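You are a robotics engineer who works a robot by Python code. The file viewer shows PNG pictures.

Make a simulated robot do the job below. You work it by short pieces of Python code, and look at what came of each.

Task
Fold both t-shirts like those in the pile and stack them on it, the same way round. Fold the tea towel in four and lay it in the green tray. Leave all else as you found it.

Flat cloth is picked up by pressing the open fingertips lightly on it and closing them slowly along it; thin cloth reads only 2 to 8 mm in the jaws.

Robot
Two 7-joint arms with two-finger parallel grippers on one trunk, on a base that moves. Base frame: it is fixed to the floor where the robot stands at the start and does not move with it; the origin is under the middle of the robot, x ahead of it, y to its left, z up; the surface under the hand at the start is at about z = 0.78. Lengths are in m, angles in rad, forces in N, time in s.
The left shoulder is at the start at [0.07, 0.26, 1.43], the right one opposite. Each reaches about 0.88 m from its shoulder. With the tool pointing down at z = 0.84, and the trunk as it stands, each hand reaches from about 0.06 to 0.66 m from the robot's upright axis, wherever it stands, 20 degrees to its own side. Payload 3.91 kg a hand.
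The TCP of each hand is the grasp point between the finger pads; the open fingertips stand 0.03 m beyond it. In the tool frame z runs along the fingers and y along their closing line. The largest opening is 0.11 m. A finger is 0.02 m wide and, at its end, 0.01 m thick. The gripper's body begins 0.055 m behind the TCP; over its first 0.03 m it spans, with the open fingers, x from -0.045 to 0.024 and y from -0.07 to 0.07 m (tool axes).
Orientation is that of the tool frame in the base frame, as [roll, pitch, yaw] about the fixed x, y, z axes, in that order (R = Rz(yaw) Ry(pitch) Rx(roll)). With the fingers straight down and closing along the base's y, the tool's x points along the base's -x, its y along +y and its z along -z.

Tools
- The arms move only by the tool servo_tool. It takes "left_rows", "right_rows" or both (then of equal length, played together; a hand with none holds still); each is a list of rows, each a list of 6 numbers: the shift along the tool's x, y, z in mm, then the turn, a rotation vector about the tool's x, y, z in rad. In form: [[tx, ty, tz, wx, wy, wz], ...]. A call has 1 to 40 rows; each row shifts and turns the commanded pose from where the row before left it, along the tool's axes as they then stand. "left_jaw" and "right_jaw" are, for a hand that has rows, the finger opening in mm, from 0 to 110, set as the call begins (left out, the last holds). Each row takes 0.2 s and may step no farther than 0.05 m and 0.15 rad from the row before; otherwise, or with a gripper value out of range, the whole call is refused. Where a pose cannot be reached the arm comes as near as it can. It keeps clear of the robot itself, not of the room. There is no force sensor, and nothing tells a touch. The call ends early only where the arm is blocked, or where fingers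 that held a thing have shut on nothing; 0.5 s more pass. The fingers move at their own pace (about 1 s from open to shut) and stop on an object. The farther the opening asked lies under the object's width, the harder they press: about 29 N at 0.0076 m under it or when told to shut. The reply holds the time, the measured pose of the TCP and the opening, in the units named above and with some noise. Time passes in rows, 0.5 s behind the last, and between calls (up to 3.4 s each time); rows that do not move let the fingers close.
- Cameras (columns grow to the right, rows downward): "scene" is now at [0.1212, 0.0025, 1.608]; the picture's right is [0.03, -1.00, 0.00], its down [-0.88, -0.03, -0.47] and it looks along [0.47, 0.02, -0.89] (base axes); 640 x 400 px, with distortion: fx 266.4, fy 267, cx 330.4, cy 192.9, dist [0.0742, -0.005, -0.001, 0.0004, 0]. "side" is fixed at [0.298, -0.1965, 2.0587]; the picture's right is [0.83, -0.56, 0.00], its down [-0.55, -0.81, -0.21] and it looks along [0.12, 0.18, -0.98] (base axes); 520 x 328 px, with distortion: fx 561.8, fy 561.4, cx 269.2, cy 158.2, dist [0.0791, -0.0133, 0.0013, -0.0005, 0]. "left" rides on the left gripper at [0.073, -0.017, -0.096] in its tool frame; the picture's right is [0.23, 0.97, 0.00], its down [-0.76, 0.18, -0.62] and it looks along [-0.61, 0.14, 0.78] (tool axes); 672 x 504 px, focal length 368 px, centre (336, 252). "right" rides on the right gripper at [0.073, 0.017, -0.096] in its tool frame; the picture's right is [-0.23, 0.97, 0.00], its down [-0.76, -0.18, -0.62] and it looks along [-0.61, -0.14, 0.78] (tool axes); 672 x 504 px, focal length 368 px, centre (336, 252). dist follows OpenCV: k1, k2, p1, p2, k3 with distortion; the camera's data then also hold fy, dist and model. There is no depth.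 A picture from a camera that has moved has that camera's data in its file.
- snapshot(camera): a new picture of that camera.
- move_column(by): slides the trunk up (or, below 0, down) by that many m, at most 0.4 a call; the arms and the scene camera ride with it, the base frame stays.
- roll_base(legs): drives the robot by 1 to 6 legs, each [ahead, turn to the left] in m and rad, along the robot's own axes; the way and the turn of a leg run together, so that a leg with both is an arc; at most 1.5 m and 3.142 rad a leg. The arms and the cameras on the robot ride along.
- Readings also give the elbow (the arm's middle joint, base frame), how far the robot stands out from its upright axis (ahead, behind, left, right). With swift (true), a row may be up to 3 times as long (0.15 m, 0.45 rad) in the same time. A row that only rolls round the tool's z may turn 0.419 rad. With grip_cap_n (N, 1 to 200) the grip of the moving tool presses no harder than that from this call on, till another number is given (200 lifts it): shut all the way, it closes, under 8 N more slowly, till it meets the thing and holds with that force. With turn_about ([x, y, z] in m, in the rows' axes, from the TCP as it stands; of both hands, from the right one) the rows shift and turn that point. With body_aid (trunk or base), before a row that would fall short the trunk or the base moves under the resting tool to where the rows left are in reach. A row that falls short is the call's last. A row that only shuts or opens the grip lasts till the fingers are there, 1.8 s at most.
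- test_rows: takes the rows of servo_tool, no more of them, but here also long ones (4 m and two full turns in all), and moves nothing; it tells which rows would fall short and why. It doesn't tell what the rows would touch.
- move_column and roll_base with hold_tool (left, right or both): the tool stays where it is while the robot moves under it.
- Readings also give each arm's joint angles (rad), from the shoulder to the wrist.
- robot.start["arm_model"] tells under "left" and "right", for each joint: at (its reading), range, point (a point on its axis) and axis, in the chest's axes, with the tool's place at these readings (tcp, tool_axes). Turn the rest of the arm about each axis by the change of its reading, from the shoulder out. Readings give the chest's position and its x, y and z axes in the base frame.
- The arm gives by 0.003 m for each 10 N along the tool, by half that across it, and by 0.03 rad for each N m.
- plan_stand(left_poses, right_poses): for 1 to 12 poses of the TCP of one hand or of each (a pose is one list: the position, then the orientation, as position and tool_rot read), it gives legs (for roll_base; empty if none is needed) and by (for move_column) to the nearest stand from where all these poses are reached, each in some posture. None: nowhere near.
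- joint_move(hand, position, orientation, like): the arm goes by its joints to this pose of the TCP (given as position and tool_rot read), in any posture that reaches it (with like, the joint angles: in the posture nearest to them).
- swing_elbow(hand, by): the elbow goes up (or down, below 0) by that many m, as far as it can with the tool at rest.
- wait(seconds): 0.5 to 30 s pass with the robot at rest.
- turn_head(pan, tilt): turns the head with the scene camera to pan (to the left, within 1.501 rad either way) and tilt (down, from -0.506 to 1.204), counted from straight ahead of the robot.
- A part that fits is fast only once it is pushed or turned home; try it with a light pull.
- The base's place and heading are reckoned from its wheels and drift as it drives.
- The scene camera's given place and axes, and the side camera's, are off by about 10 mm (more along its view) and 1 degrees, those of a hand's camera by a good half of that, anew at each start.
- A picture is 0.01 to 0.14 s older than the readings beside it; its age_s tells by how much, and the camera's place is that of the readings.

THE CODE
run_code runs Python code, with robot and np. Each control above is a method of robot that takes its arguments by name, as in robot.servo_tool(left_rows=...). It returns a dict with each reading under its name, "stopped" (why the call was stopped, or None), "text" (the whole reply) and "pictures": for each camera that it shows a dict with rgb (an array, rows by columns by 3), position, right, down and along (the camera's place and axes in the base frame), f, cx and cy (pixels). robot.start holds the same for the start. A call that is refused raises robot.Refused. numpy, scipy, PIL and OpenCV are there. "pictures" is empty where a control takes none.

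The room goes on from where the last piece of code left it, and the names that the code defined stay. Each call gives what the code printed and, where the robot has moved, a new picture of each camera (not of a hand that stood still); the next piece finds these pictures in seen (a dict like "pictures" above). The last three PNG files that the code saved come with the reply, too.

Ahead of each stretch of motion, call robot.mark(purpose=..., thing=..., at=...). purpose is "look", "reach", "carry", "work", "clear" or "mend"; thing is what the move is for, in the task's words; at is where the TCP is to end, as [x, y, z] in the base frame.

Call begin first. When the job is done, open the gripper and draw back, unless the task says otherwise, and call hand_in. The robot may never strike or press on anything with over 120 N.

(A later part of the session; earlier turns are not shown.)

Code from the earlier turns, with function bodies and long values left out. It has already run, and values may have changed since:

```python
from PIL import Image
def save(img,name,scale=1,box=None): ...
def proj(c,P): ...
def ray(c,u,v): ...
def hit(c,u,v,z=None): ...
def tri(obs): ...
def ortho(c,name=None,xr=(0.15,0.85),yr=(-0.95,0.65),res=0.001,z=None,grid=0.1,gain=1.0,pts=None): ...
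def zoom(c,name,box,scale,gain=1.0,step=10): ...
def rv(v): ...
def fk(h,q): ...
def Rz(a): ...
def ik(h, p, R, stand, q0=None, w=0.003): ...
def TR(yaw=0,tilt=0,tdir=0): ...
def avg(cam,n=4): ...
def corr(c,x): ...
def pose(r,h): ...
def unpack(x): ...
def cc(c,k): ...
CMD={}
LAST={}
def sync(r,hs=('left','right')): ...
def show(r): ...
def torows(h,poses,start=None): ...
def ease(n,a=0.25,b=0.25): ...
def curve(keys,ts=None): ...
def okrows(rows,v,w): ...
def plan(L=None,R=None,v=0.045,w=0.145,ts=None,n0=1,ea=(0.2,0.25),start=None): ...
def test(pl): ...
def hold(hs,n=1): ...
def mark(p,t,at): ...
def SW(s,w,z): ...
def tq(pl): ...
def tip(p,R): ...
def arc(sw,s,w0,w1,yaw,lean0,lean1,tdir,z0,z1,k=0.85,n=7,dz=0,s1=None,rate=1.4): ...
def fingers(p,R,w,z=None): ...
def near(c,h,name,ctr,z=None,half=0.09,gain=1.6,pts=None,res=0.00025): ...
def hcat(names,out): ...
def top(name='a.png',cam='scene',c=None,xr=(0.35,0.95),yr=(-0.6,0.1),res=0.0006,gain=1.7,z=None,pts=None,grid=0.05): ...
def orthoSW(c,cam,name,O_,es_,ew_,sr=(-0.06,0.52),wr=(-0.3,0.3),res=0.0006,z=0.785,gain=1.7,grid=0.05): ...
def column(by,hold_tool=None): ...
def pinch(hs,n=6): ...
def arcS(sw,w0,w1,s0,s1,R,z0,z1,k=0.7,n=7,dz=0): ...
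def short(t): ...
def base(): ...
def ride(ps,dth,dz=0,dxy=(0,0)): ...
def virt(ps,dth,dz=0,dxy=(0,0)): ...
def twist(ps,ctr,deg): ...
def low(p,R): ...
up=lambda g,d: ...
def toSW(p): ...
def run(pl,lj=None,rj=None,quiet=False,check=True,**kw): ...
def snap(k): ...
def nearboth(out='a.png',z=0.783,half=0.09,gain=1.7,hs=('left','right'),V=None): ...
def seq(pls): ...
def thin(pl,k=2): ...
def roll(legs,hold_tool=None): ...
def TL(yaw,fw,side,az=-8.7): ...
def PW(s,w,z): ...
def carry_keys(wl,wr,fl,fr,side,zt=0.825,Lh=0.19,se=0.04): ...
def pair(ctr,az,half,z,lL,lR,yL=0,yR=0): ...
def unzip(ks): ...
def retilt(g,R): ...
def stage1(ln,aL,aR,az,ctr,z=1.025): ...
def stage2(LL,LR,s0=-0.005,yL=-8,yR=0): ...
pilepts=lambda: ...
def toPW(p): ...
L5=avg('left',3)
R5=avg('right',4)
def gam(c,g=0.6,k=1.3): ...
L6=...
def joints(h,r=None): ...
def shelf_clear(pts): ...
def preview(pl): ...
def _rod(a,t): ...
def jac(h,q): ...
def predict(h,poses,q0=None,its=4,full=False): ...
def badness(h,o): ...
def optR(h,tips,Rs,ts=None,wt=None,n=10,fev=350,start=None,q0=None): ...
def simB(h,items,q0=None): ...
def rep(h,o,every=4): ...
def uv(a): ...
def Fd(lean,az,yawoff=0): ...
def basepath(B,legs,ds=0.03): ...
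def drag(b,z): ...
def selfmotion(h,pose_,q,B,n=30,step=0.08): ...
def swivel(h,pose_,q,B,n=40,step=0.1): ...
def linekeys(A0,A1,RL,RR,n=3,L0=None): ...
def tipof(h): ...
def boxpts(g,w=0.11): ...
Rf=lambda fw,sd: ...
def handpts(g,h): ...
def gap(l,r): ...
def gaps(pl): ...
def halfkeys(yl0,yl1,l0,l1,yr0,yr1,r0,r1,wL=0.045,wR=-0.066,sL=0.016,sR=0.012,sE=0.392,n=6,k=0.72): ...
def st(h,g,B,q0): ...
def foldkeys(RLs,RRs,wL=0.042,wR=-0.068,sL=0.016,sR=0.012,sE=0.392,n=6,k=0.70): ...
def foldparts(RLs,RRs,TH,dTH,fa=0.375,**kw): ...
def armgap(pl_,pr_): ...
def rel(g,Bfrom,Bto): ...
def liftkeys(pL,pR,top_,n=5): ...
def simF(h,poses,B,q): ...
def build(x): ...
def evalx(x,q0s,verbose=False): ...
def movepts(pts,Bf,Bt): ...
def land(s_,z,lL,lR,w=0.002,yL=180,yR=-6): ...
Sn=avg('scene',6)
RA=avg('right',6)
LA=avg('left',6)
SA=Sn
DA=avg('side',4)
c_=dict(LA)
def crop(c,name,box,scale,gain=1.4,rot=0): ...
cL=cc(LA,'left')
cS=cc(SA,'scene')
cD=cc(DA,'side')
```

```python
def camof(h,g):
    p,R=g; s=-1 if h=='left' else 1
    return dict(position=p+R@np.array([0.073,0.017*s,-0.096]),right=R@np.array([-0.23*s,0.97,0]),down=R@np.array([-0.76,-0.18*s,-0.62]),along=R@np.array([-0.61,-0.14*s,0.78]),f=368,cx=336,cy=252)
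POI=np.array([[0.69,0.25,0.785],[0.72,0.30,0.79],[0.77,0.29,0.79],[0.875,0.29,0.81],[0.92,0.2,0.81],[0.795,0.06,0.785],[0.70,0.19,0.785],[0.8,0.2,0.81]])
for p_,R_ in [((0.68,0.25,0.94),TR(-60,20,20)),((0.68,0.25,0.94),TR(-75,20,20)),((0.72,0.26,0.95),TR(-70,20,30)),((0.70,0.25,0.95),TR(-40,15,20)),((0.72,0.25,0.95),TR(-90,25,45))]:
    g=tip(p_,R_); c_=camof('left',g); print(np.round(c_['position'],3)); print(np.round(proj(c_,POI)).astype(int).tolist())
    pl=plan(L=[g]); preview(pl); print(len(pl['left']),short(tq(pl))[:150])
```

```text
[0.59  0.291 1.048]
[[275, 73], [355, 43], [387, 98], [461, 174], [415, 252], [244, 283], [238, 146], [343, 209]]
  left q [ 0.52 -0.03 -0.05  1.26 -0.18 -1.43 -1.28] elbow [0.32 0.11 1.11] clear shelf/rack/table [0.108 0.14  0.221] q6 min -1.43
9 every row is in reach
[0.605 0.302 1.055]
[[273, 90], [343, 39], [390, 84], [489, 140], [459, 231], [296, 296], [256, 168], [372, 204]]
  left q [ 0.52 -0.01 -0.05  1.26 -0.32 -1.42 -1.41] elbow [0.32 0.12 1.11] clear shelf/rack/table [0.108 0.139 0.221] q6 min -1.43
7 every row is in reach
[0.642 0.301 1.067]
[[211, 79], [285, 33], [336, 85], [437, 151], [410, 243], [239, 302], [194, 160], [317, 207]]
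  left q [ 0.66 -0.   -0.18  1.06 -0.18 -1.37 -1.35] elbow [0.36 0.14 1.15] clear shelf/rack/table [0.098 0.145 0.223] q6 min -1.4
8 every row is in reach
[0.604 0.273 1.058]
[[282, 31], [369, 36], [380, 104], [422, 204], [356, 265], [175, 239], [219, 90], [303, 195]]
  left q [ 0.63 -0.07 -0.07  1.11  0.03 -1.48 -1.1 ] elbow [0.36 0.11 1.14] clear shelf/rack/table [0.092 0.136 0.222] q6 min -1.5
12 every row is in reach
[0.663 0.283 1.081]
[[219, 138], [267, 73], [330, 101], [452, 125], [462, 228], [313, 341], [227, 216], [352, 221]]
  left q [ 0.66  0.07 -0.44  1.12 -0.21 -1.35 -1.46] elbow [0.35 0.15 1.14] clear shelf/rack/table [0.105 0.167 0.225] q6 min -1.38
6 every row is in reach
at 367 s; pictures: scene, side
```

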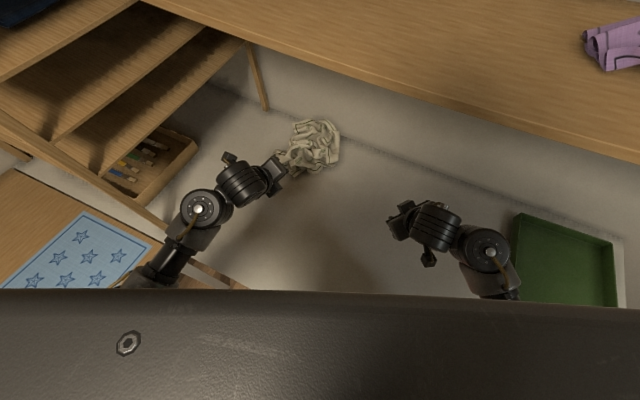

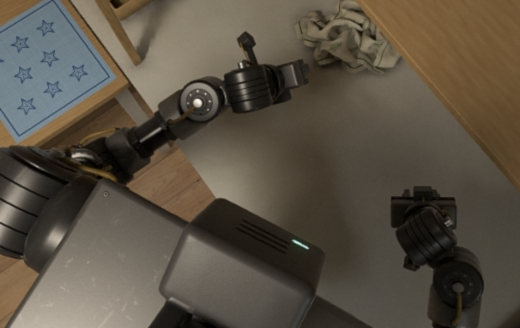

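```python
Bc=(*base(),LAST['chest position'][2])
gL=tip((0.69,0.25,0.99),TR(-75,28,22)); gR=tip((0.745,0.0,0.985),TR(49,40,49))
pl=plan(L=[gL],R=[gR]); preview(pl); print(len(pl['left']),short(tq(pl))[:200], gaps(pl).min())
qL=predict('left',pl['left'])[-1][0]; qR=predict('right',pl['right'])[-1][0]
for dz in(-0.08,-0.12,-0.16):
    B=(*base(),Bc[3]+dz); print(dz)
    s=(gR[0]+[0,0,dz],gR[1])
    o=simF('right',curve([s,tip((0.785,0.068,0.785),TR(49,35,49))])(np.linspace(0,1,6)),B,qR); rep('right',o,10)
    s=(gL[0]+[0,0,dz],gL[1])
    o=simF('left',curve([s,tip((0.72,0.28,0.785),TR(-60,30,25))])(np.linspace(0,1,6)),B,qL); rep('left',o,10)
    o=simF('left',curve([s,tip((0.87,0.275,0.80),TR(-60,45,20))])(np.linspace(0,1,6)),B,qL); rep('left',o,10)
```

```text
left q [ 0.49  0.   -0.07  1.44 -0.32 -1.43 -1.39] elbow [0.31 0.12 1.11] clear shelf/rack/table [0.071 0.148 0.221] q6 min -1.43
  right q [ 0.43  0.13 -0.59  1.62 -0.47 -1.18  0.75] elbow [ 0.54 -0.38  1.09] clear shelf/rack/table [0.101 0.473 0.217] q6 min -1.44
7 every row is in reach 0.158
-0.08
   r 0 [ 0.43  0.13 -0.58  1.62 -0.48 -1.18  0.75] elb [ 0.54 -0.38  1.01] wr [ 0.65 -0.11  1.07] clr [0.15 0.47 0.17] e 0.0
   r 5 [ 0.66 -0.05 -0.78  0.82 -0.24 -0.75  0.64] elb [ 0.56 -0.29  1.06] wr [ 0.7  -0.03  0.97] clr [0.13 0.4  0.13] e 0.0
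   l 0 [ 0.5   0.   -0.09  1.43 -0.31 -1.43 -1.38] elb [0.31 0.12 1.03] wr [0.59 0.21 1.1 ] clr [0.15 0.15 0.19] e 0.0
   l 5 [ 0.59  0.01 -0.19  0.85 -0.07 -0.91 -1.27] elb [0.33 0.14 1.05] wr [0.62 0.23 0.98] clr [0.26 0.13 0.14] e 0.0
   l 0 [ 0.5   0.   -0.09  1.43 -0.31 -1.43 -1.38] elb [0.31 0.12 1.03] wr [0.59 0.21 1.1 ] clr [0.15 0.15 0.19] e 0.0
   l 5 [ 0.81 -0.09 -0.22  0.45 -0.   -0.48 -1.26] elb [0.4  0.12 1.11] wr [0.68 0.21 0.99] clr [0.21 0.16 0.15] e 0.057
-0.12
   r 0 [ 0.43  0.13 -0.58  1.62 -0.48 -1.18  0.75] elb [ 0.54 -0.38  0.97] wr [ 0.65 -0.11  1.03] clr [0.17 0.47 0.13] e 0.0
   r 5 [ 0.64 -0.02 -0.73  1.   -0.31 -0.89  0.66] elb [ 0.57 -0.3   1.02] wr [ 0.7  -0.03  0.97] clr [0.15 0.4  0.13] e 0.0
   l 0 [ 0.5   0.   -0.09  1.43 -0.31 -1.43 -1.38] elb [0.31 0.12 0.99] wr [0.59 0.21 1.06] clr [0.19 0.15 0.15] e 0.0
   l 5 [ 0.57  0.02 -0.17  1.02 -0.1  -1.06 -1.26] elb [0.33 0.14 1.  ] wr [0.62 0.23 0.98] clr [0.28 0.13 0.14] e 0.0
   l 0 [ 0.5   0.   -0.09  1.43 -0.31 -1.43 -1.38] elb [0.31 0.12 0.99] wr [0.59 0.21 1.06] clr [0.19 0.15 0.15] e 0.0
   l 5 [ 0.89 -0.11 -0.19  0.38 -0.   -0.48 -1.28] elb [0.42 0.13 1.09] wr [0.7  0.21 0.97] clr [0.21 0.16 0.14] e 0.034
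-0.16
   r 0 [ 0.43  0.13 -0.58  1.62 -0.48 -1.18  0.75] elb [ 0.54 -0.38  0.93] wr [ 0.65 -0.11  0.99] clr [0.19 0.47 0.09] e 0.0
   r 5 [ 0.64 -0.01 -0.66  1.14 -0.39 -1.02  0.69] elb [ 0.57 -0.3   0.98] wr [ 0.7  -0.03  0.97] clr [0.18 0.4  0.13] e 0.002
   l 0 [ 0.5   0.   -0.09  1.43 -0.31 -1.43 -1.38] elb [0.31 0.12 0.95] wr [0.59 0.21 1.02] clr [0.23 0.15 0.11] e 0.0
   l 5 [ 0.56  0.02 -0.15  1.16 -0.12 -1.19 -1.25] elb [0.33 0.14 0.96] wr [0.62 0.23 0.98] clr [0.28 0.13 0.12] e 0.002
   l 0 [ 0.5   0.   -0.09  1.43 -0.31 -1.43 -1.38] elb [0.31 0.12 0.95] wr [0.59 0.21 1.02] clr [0.23 0.15 0.11] e 0.0
   l 5 [ 0.93 -0.12 -0.17  0.39 -0.   -0.54 -1.29] elb [0.43 0.13 1.07] wr [0.71 0.22 0.96] clr [0.23 0.15 0.13] e 0.016
at 367 s; pictures: scene, side
```

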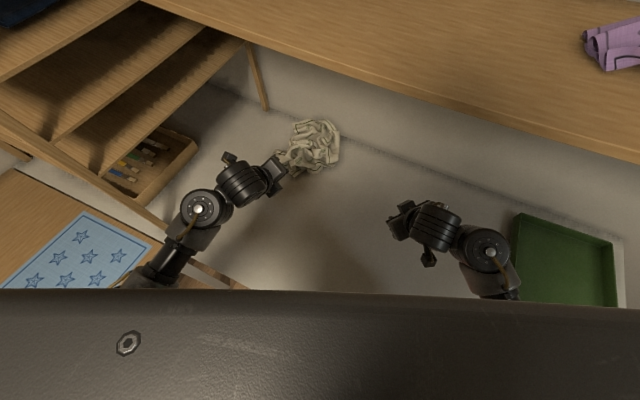

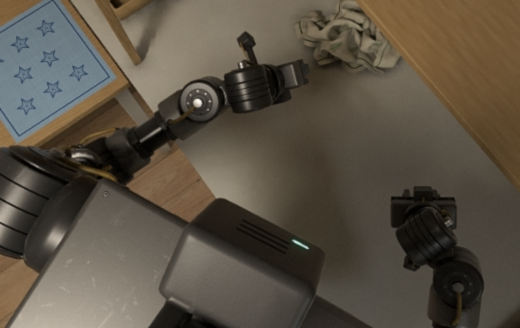

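```python
gL=tip((0.69,0.25,0.975),TR(-75,28,22)); gR=tip((0.745,0.0,0.975),TR(49,40,49))
mark('reach','tea towel',gL[0])
run(plan(L=[gL],R=[gR],v=0.04))
LB=avg('left',5); RB=avg('right',5)
crop(LB,'a.png',(190,0,560,300),3.4,1.3)
crop(RB,'b.png',(190,0,560,300),3.4,1.3)
```

```text
t 369.0 stopped None base [0.1804, -0.2387, 0.472] chest z 1.4267
  left [0.6772 0.2449 1.0021] w 0.0355 err [0.3 0.2 0.6] [-0.001 -0.     0.001] elbow [0.307, 0.122, 1.107] q [ 0.48  0.02 -0.09  1.4  -0.32 -1.39 -1.35]
  right [ 0.7317 -0.0146  0.998 ] w 0.0401 err [-0.6 -0.   0. ] [-0.001 -0.004 -0.005] elbow [0.542, -0.388, 1.095] q [ 0.44  0.15 -0.64  1.6  -0.42 -1.15  0.76]
at 369 s; pictures: scene, right, left, side, a.png, b.png
```

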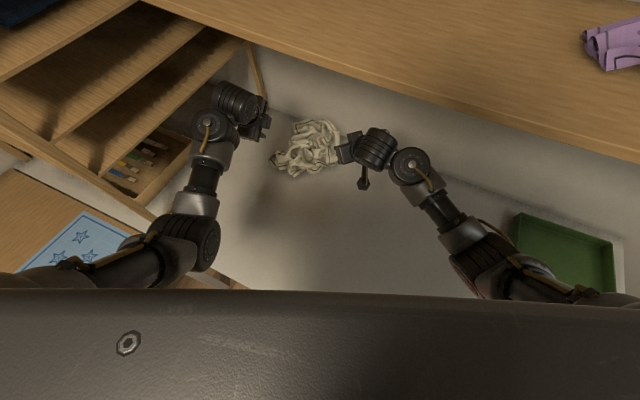

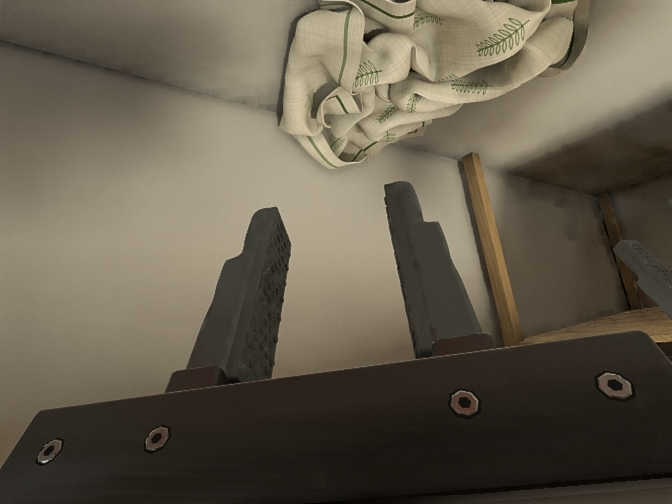

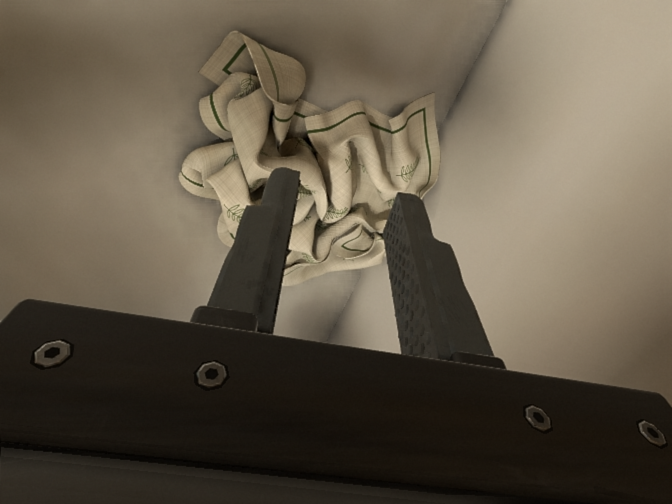

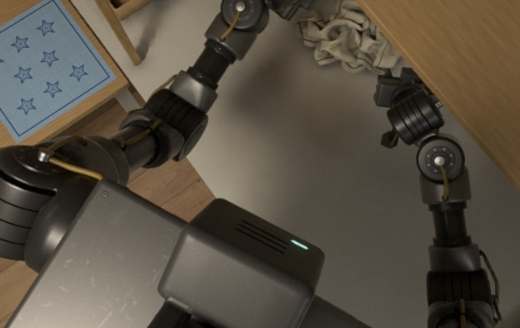

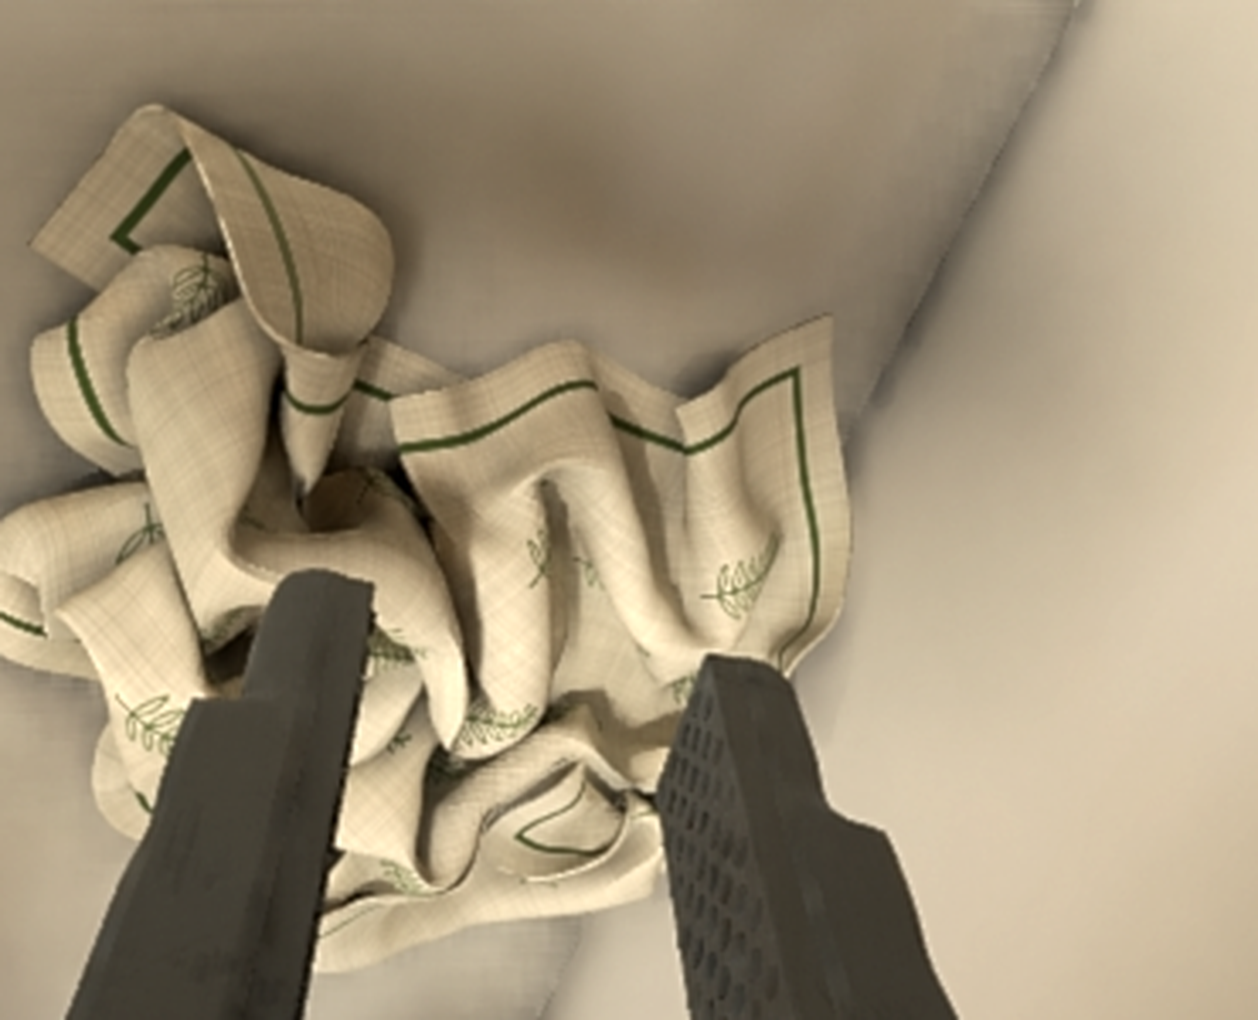

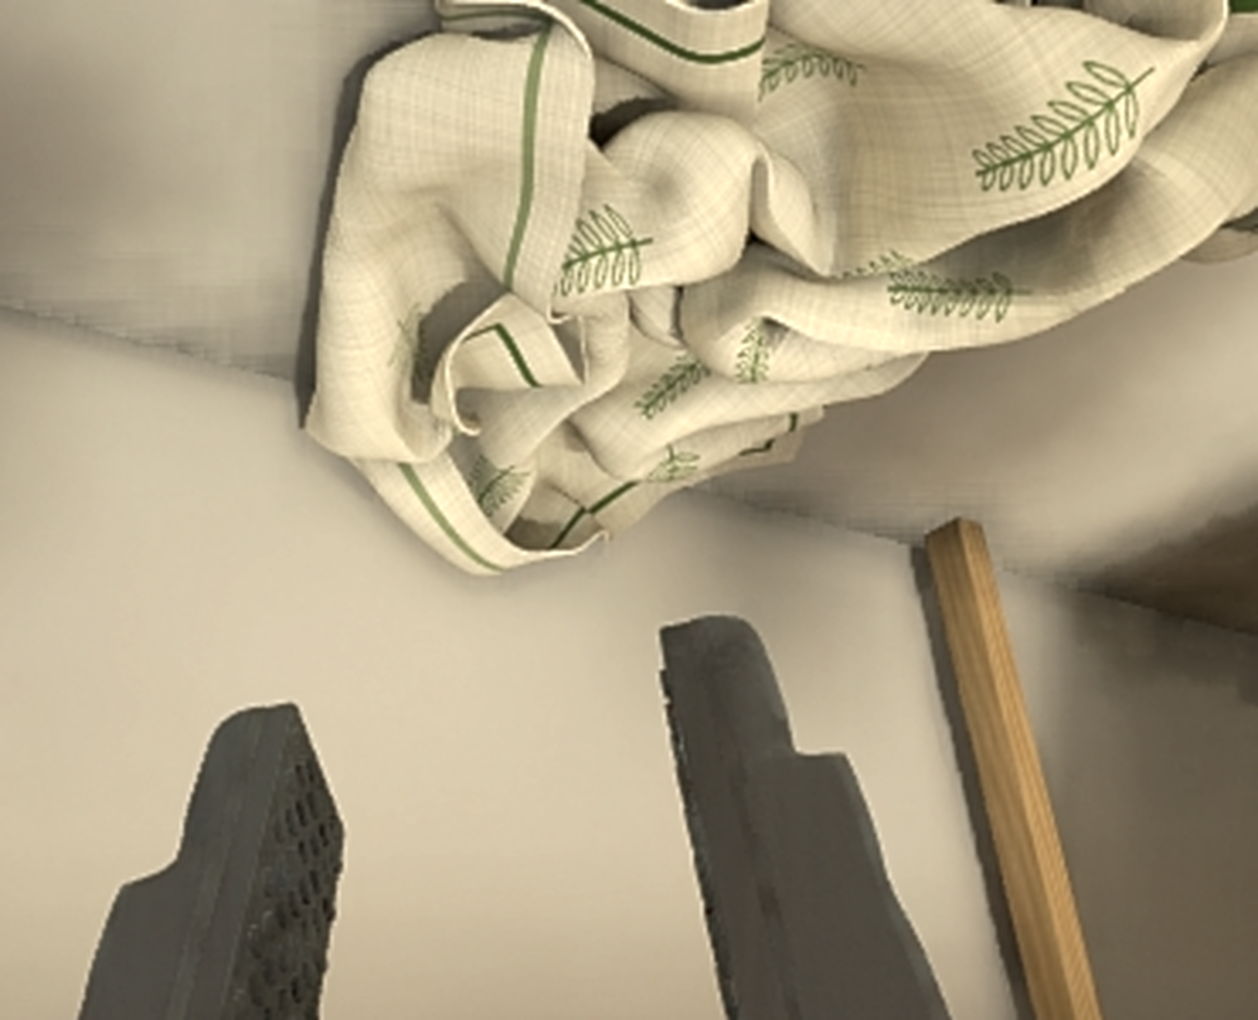

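```python
mark('reach','tea towel',CMD['left'][0]+[0,0,-0.10])
column(-0.10)
LC=avg('left',5); RC=avg('right',5)
crop(LC,'a.png',(130,0,560,330),2.9,1.3)
crop(RC,'b.png',(230,0,660,300),2.9,1.3)
```

```text
t 370.8 stopped None base [0.1804, -0.2387, 0.472] chest z 1.3265
  left [0.6772 0.2446 0.902 ] w 0.0355 err [ 0.3 -0.1  0.5] [-0.001 -0.001  0.   ] elbow [0.307, 0.12, 1.006] q [ 0.48  0.01 -0.09  1.4  -0.3  -1.39 -1.38]
  right [ 0.7326 -0.015   0.8985] w 0.0401 err [ 0.3 -0.4  0.5] [-0.    -0.003 -0.004] elbow [0.541, -0.388, 0.995] q [ 0.43  0.14 -0.63  1.61 -0.43 -1.16  0.75]
at 371 s; pictures: scene, right, left, side, a.png, b.png
```

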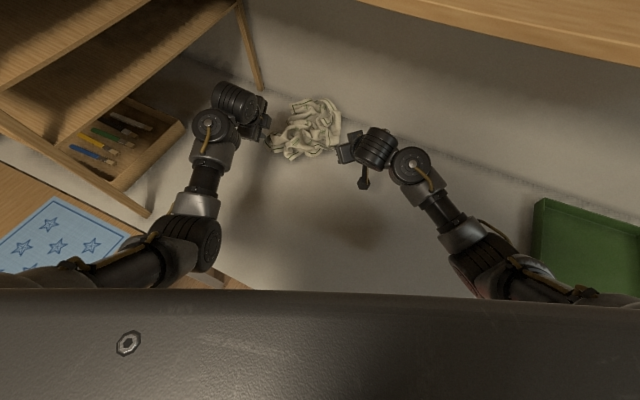

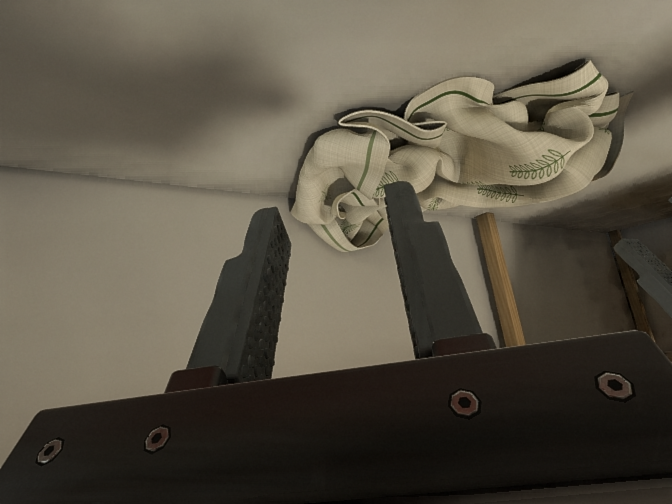

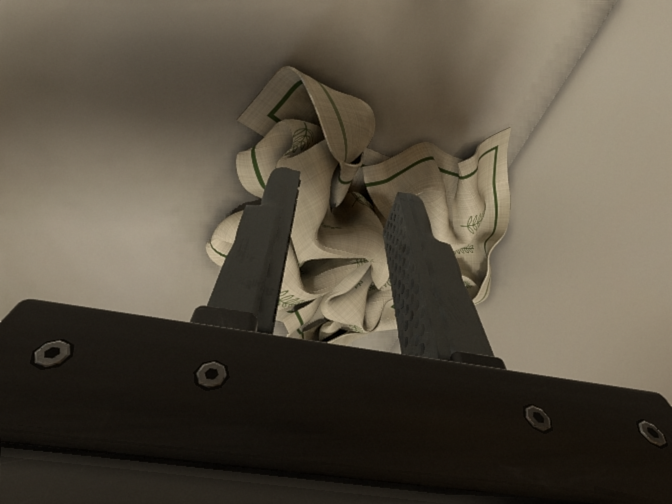

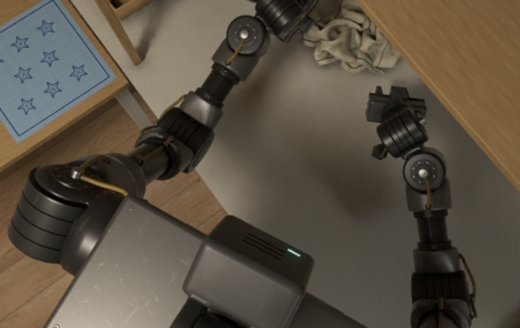

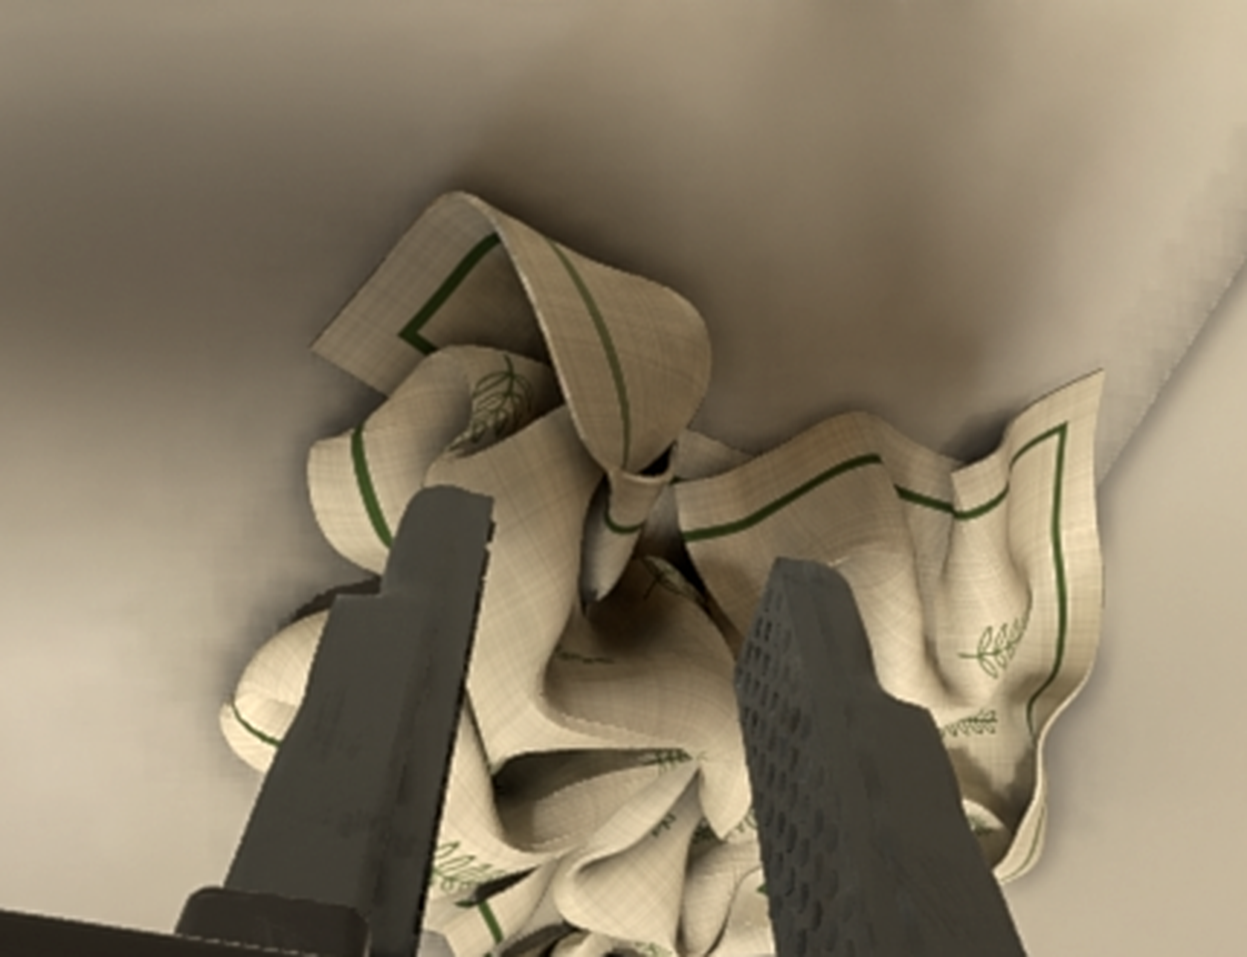

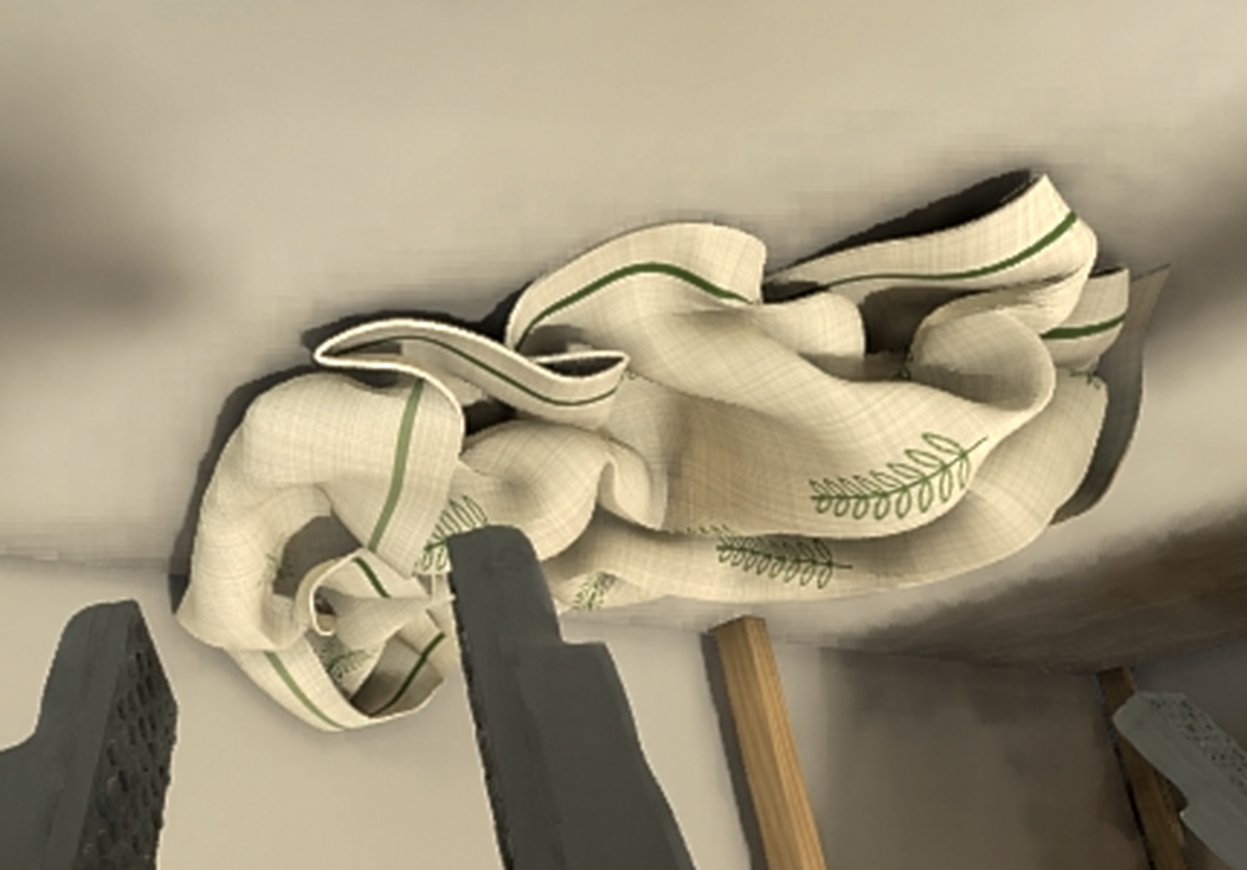

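```python
RC=avg('right',12)
crop(RC,'t1.png',(325,95,425,160),10,1.4); crop(LA,'t2.png',(385,95,465,160),10,1.2); hcat(['t1.png','t2.png'],'a.png')
crop(RB,'t1.png',(305,60,385,150),9,1.3); crop(LB,'t2.png',(315,205,395,275),11.5,1.2); hcat(['t1.png','t2.png'],'b.png')
crop(L6,'t1.png',(330,310,390,360),12,1.3); crop(L5,'t2.png',(0,30,80,100),8.6,1.3); hcat(['t1.png','t2.png'],'c.png')
```

```text
at 371 s; pictures: a.png, b.png, c.png
```

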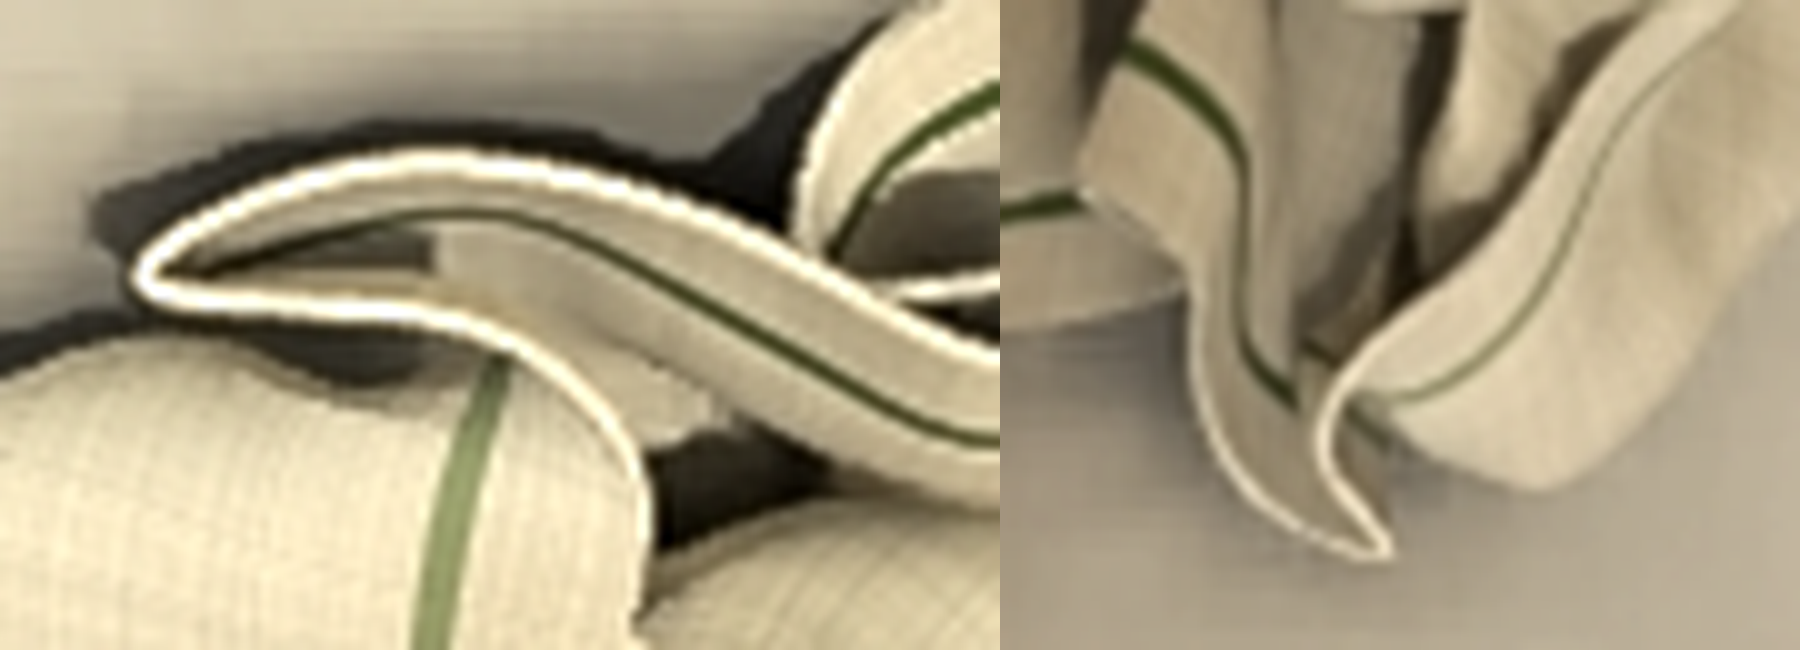

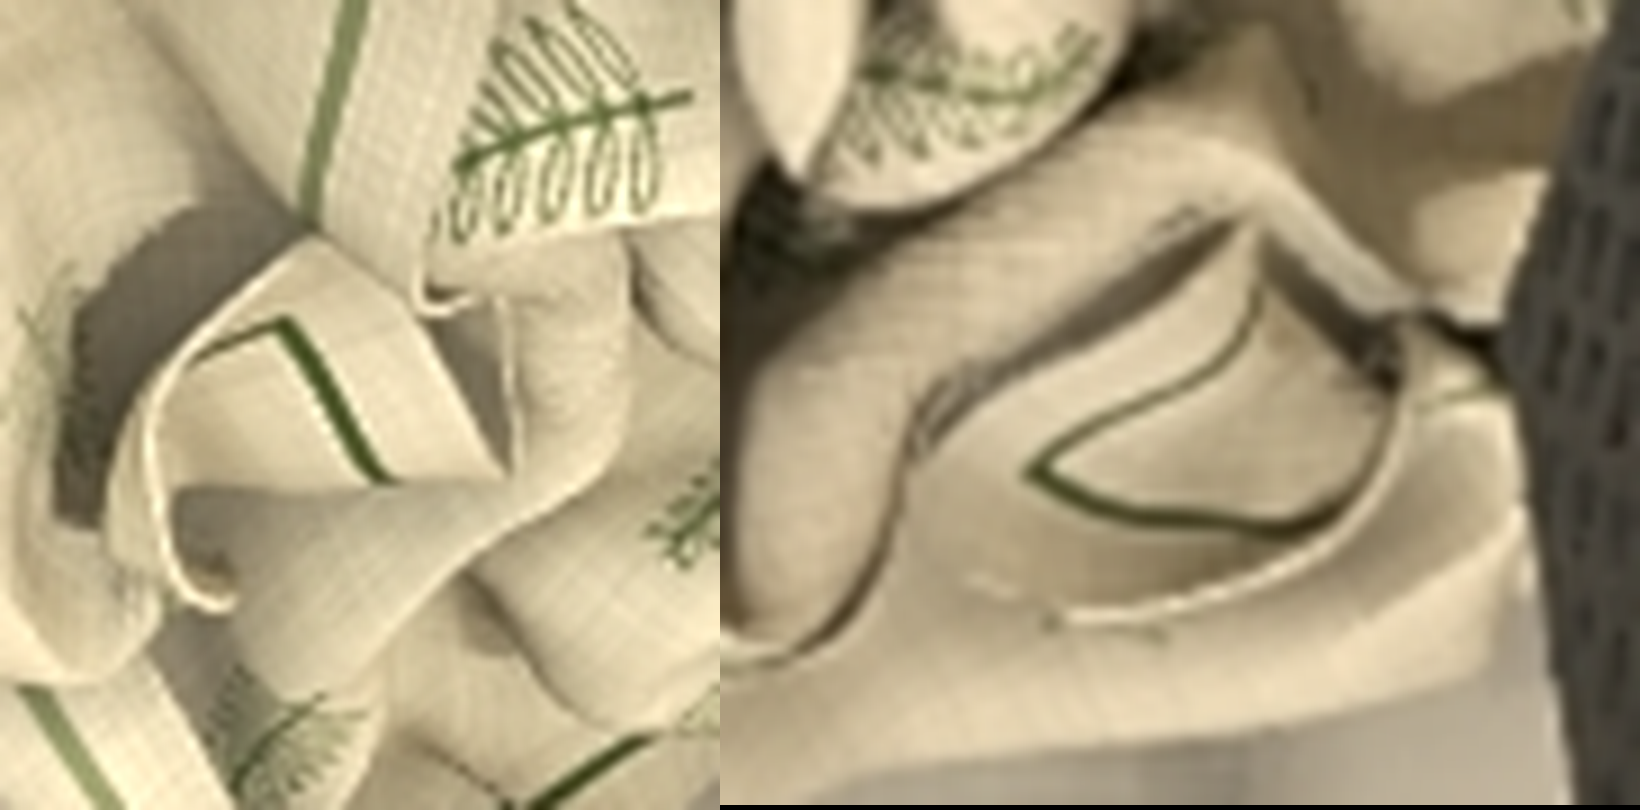

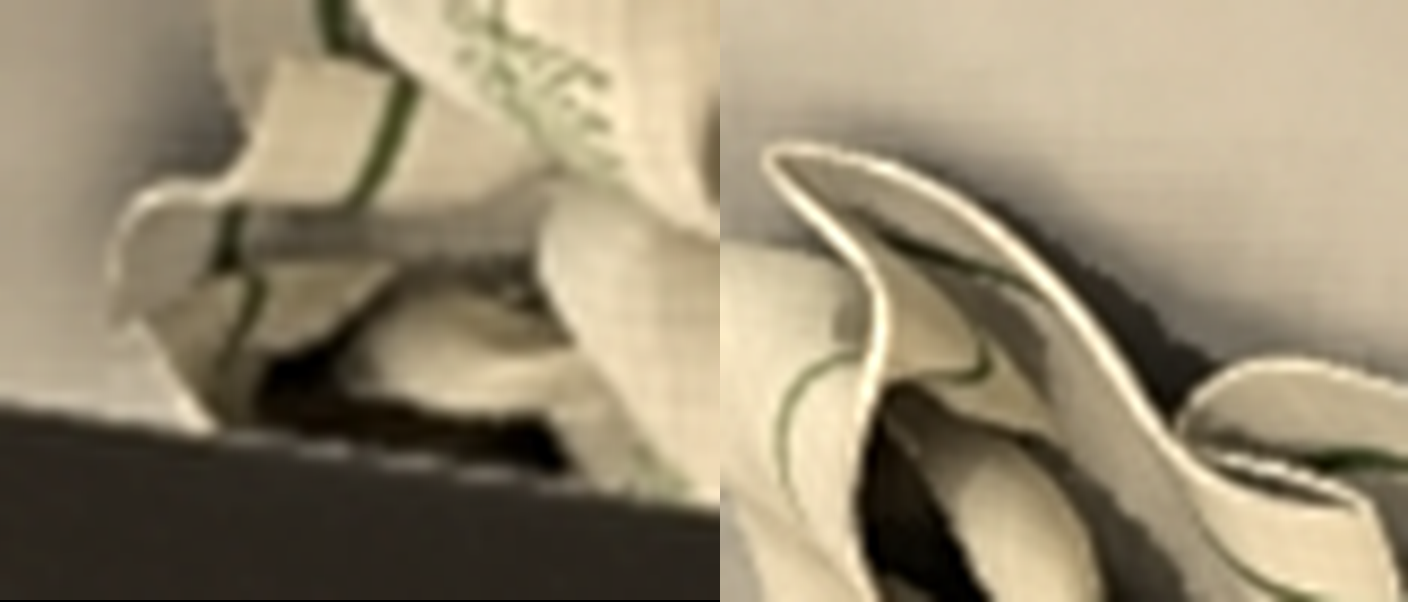

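```python
cB=cc(LB,'left'); cC=cc(LC,'left')
def Bz(x,y): return (190+x/3.4,y/3.4)
def Cz(x,y): return (130+x/2.9,y/2.9)
for nm,b_,c_ in [('C3 tip',(28,245),(311,348)),('C3 stripe',(113,238),(400,336)),('curl',(155,103),(458,191)),('flap stripe end',(298,342),(624,468)),('C2 tip',(832,315),(1103,368)),('C2 stripe',(798,370),(1066,425)),('fold stripe',(72,320),(357,428)),('fold/edge',(100,290),(388,396)),('stripe under flap',(190,152),(498,236))]:
    p,e=tri([(cB,*Bz(*b_)),(cC,*Cz(*c_))]); print(nm,np.round(p,4),np.round(e,4),np.round(hit(cC,*Cz(*c_),0.783),4))
near(LC,'left','a.png',(0.73,0.25),z=0.784,half=0.08,gain=1.4,res=0.00018)
```

```text
C3 tip [0.6799 0.2419 0.7722] [0.0001 0.0001] [0.6757 0.2445 0.783 ]
C3 stripe [0.697  0.2497 0.7707] [0.0002 0.0002] [0.6912 0.252  0.783 ]
curl [0.6966 0.2789 0.7734] [0. 0.] [0.6921 0.2795 0.783 ]
flap stripe end [0.7221 0.2517 0.8232] [0.0003 0.0003] [0.7536 0.2409 0.783 ]
C2 tip [0.9039 0.3103 0.7769] [0.0005 0.0005] [0.8947 0.3102 0.783 ]
C2 stripe [0.8992 0.2922 0.7802] [0.0003 0.0003] [0.895  0.2926 0.783 ]
fold stripe [0.6907 0.2316 0.7801] [0.0001 0.0001] [0.6893 0.2325 0.783 ]
fold/edge [0.6946 0.2398 0.7802] [0.0002 0.0002] [0.6931 0.2403 0.783 ]
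stripe under flap [0.7053 0.2742 0.7778] [0.0007 0.0007] [0.7026 0.2754 0.783 ]
at 371 s; pictures: a.png
```

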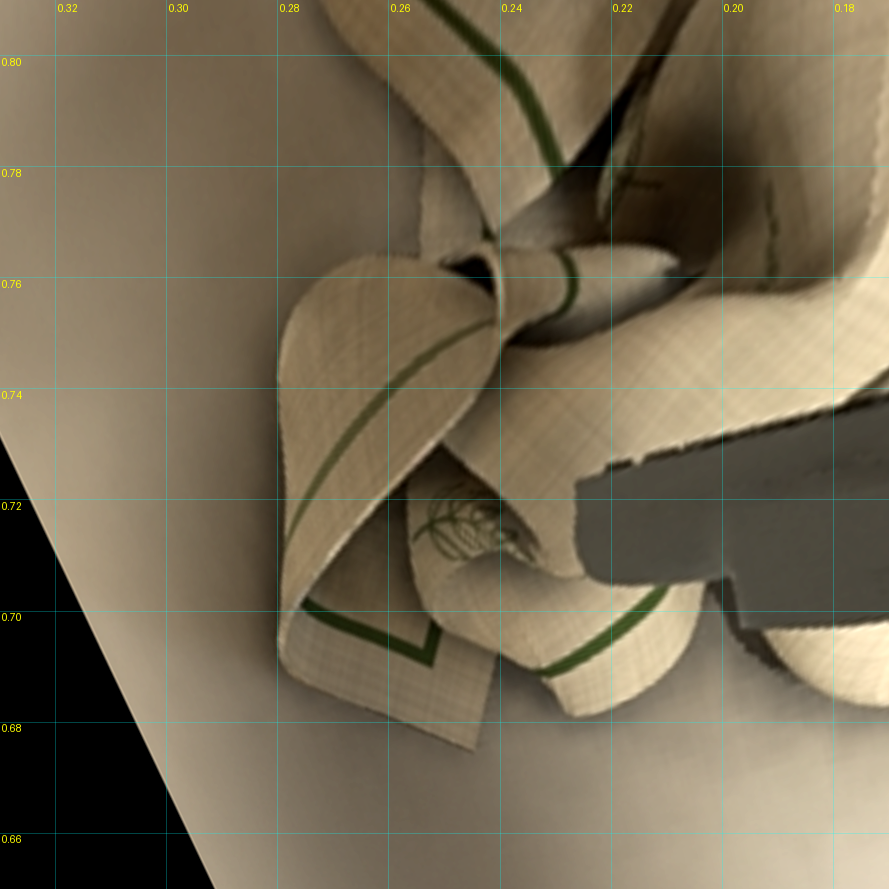

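```python
RLp=TR(-22,20,-22); eA=np.r_[uv(68)[:2],0]; eB=np.r_[uv(-22)[:2],0]
C3=np.array([0.6765,0.2445,0.781])
pp=C3+0.010*eA+0.011*eB   # the lowest fingertip edge is the leading one? see below
g=tip(C3+0.010*eA+0.002*eB+[0,0,0.0035],RLp); 
pre=(g[0]-0.025*RLp[:,2],RLp)
pl=plan(L=[pre],v=0.035,w=0.12); preview(pl); print(len(pl['left']))
mark('reach','tea towel',g[0])
run(pl,lj=28)
LD=avg('left',5)
near(LD,'left','a.png',(0.69,0.25),z=0.783,half=0.05,gain=1.5,res=0.00012,pts=fingers(*g,0.028))
```

```text
left q [ 0.61 -0.15  0.34  1.06 -0.01 -1.44 -1.08] elbow [0.36 0.09 1.03] clear shelf/rack/table [0.187 0.08  0.166] q6 min -1.44
12
t 373.6 stopped None base [0.1804, -0.2387, 0.472] chest z 1.3265
  left [0.6648 0.2602 0.8364] w 0.0275 err [0.1 0.1 0.2] [-0.005 -0.002 -0.001] elbow [0.359, 0.095, 1.034] q [ 0.61 -0.14  0.35  1.06 -0.04 -1.44 -1.06]
  right [ 0.7328 -0.0151  0.898 ] w 0.0401 err [ 0.5 -0.5  0. ] [-0.003 -0.003 -0.003] elbow [0.541, -0.388, 0.995] q [ 0.43  0.15 -0.63  1.61 -0.43 -1.16  0.75]
at 374 s; pictures: scene, left, side, a.png
```

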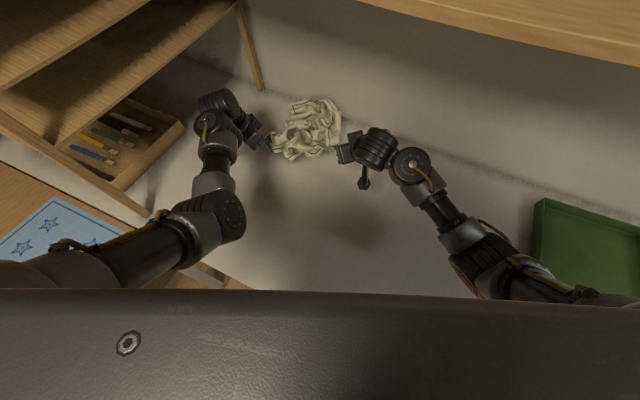

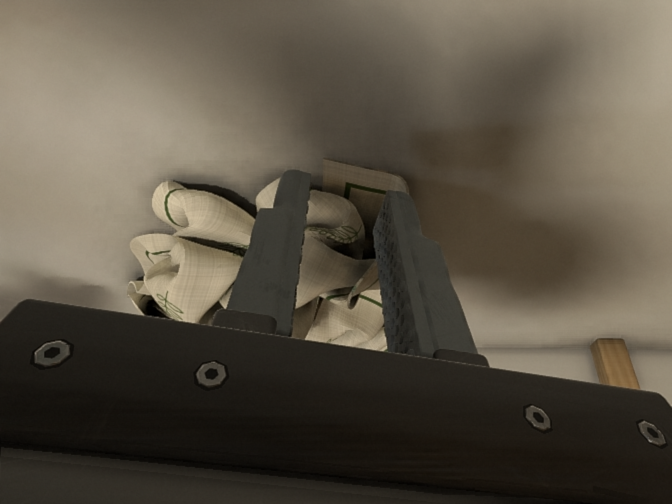

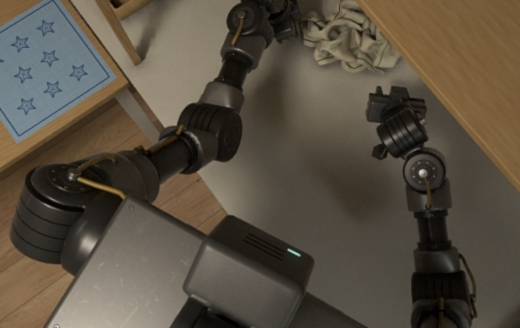

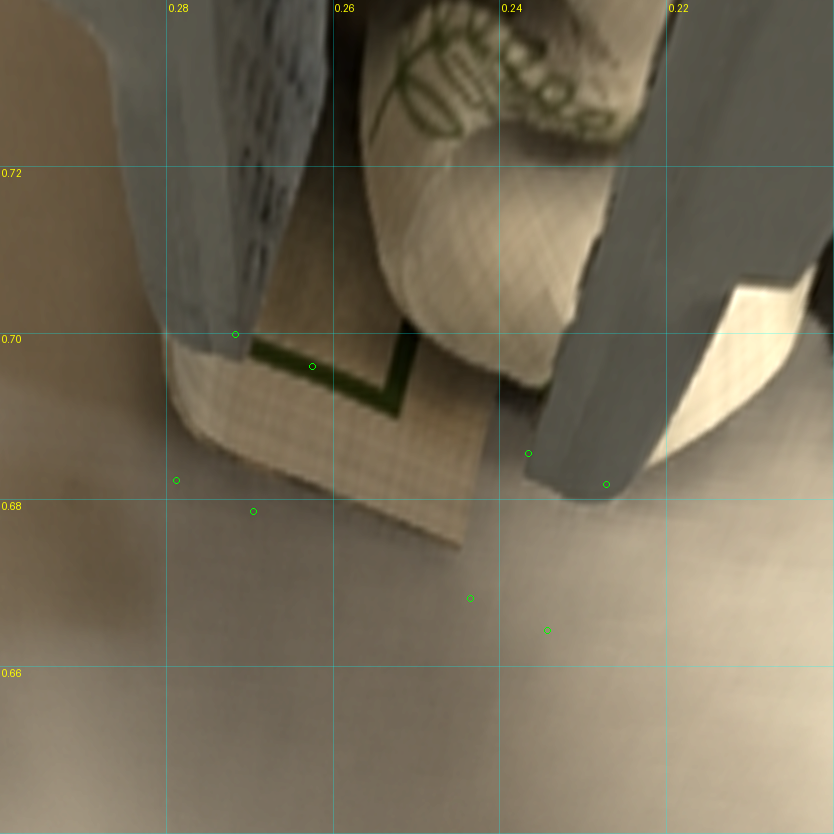

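```python
C3=np.array([0.6745,0.2447,0.781])
for ln in(2,6):
    RLp=TR(-22,ln,-22)
    g=tip(C3+0.010*eA+0.0055*eB+[0,0,0.0003],RLp)
    k1=tip(C3+0.010*eA+0.002*eB+[0,0,0.012],TR(-22,ln+4,-22))
    pl=plan(L=[k1,g],v=0.02,w=0.07); o=predict('left',pl['left']); rep('left',o,2); print(len(pl['left']),short(tq(pl))[:150])
```

```text
l 0 [ 0.61 -0.13  0.3   1.04 -0.02 -1.44 -1.04] elb [0.36 0.1  1.04] wr [0.61 0.28 1.02] clr [0.24 0.08 0.17] e 0.001
   l 2 [ 0.67 -0.09  0.13  0.9   0.05 -1.45 -0.97] elb [0.37 0.12 1.05] wr [0.64 0.27 1.02] clr [0.23 0.1  0.18] e 0.0
   l 4 [ 0.78 -0.08  0.01  0.64  0.1  -1.39 -0.91] elb [0.4  0.13 1.08] wr [0.67 0.26 1.01] clr [0.22 0.11 0.17] e 0.0
   l 5 [ 0.81 -0.08 -0.01  0.57  0.11 -1.36 -0.89] elb [0.4  0.13 1.09] wr [0.68 0.25 1.  ] clr [0.21 0.11 0.17] e 0.001
6 every row is in reach
   l 0 [ 0.61 -0.13  0.29  1.03 -0.01 -1.44 -1.04] elb [0.36 0.1  1.04] wr [0.61 0.28 1.02] clr [0.24 0.08 0.17] e 0.001
   l 2 [ 0.68 -0.09  0.14  0.87  0.05 -1.42 -0.97] elb [0.37 0.12 1.05] wr [0.64 0.27 1.01] clr [0.23 0.1  0.17] e 0.0
   l 4 [ 0.75 -0.08  0.05  0.68  0.09 -1.37 -0.93] elb [0.39 0.13 1.07] wr [0.66 0.26 1.  ] clr [0.23 0.11 0.17] e 0.001
5 every row is in reach
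at 374 s; pictures: scene, side
```

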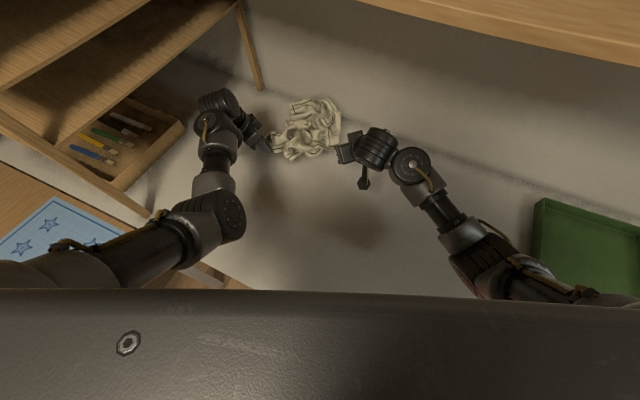

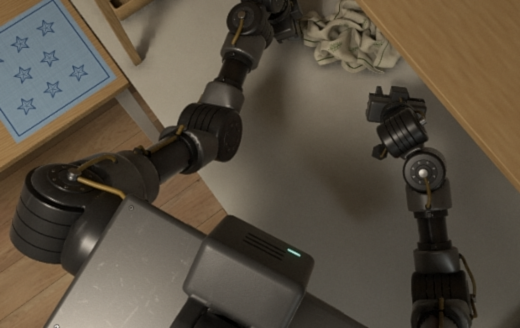

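```python
RLp=TR(-22,2,-22)
g=tip(C3+0.010*eA+0.0055*eB+[0,0,-0.0003],RLp)
k1=tip(C3+0.010*eA+0.002*eB+[0,0,0.012],TR(-22,6,-22))
mark('reach','tea towel',g[0])
run(plan(L=[k1,g],v=0.02,w=0.07))
LE=snap('left'); crop(LE,'a.png',(220,100,480,300),4,1.5)
```

```text
t 375.3 stopped None base [0.1804, -0.2387, 0.472] chest z 1.3265
  left [0.6828 0.2527 0.8116] w 0.0275 err [0.4 0.4 0.9] [-0.003 -0.002 -0.002] elbow [0.405, 0.134, 1.092] q [ 0.82 -0.08 -0.    0.55  0.1  -1.35 -0.89]
  right [ 0.7327 -0.0151  0.8981] w 0.0401 err [ 0.4 -0.5  0.1] [-0.003 -0.003 -0.003] elbow [0.541, -0.388, 0.995] q [ 0.43  0.15 -0.63  1.61 -0.43 -1.15  0.75]
at 375 s; pictures: scene, left, side, a.png
```

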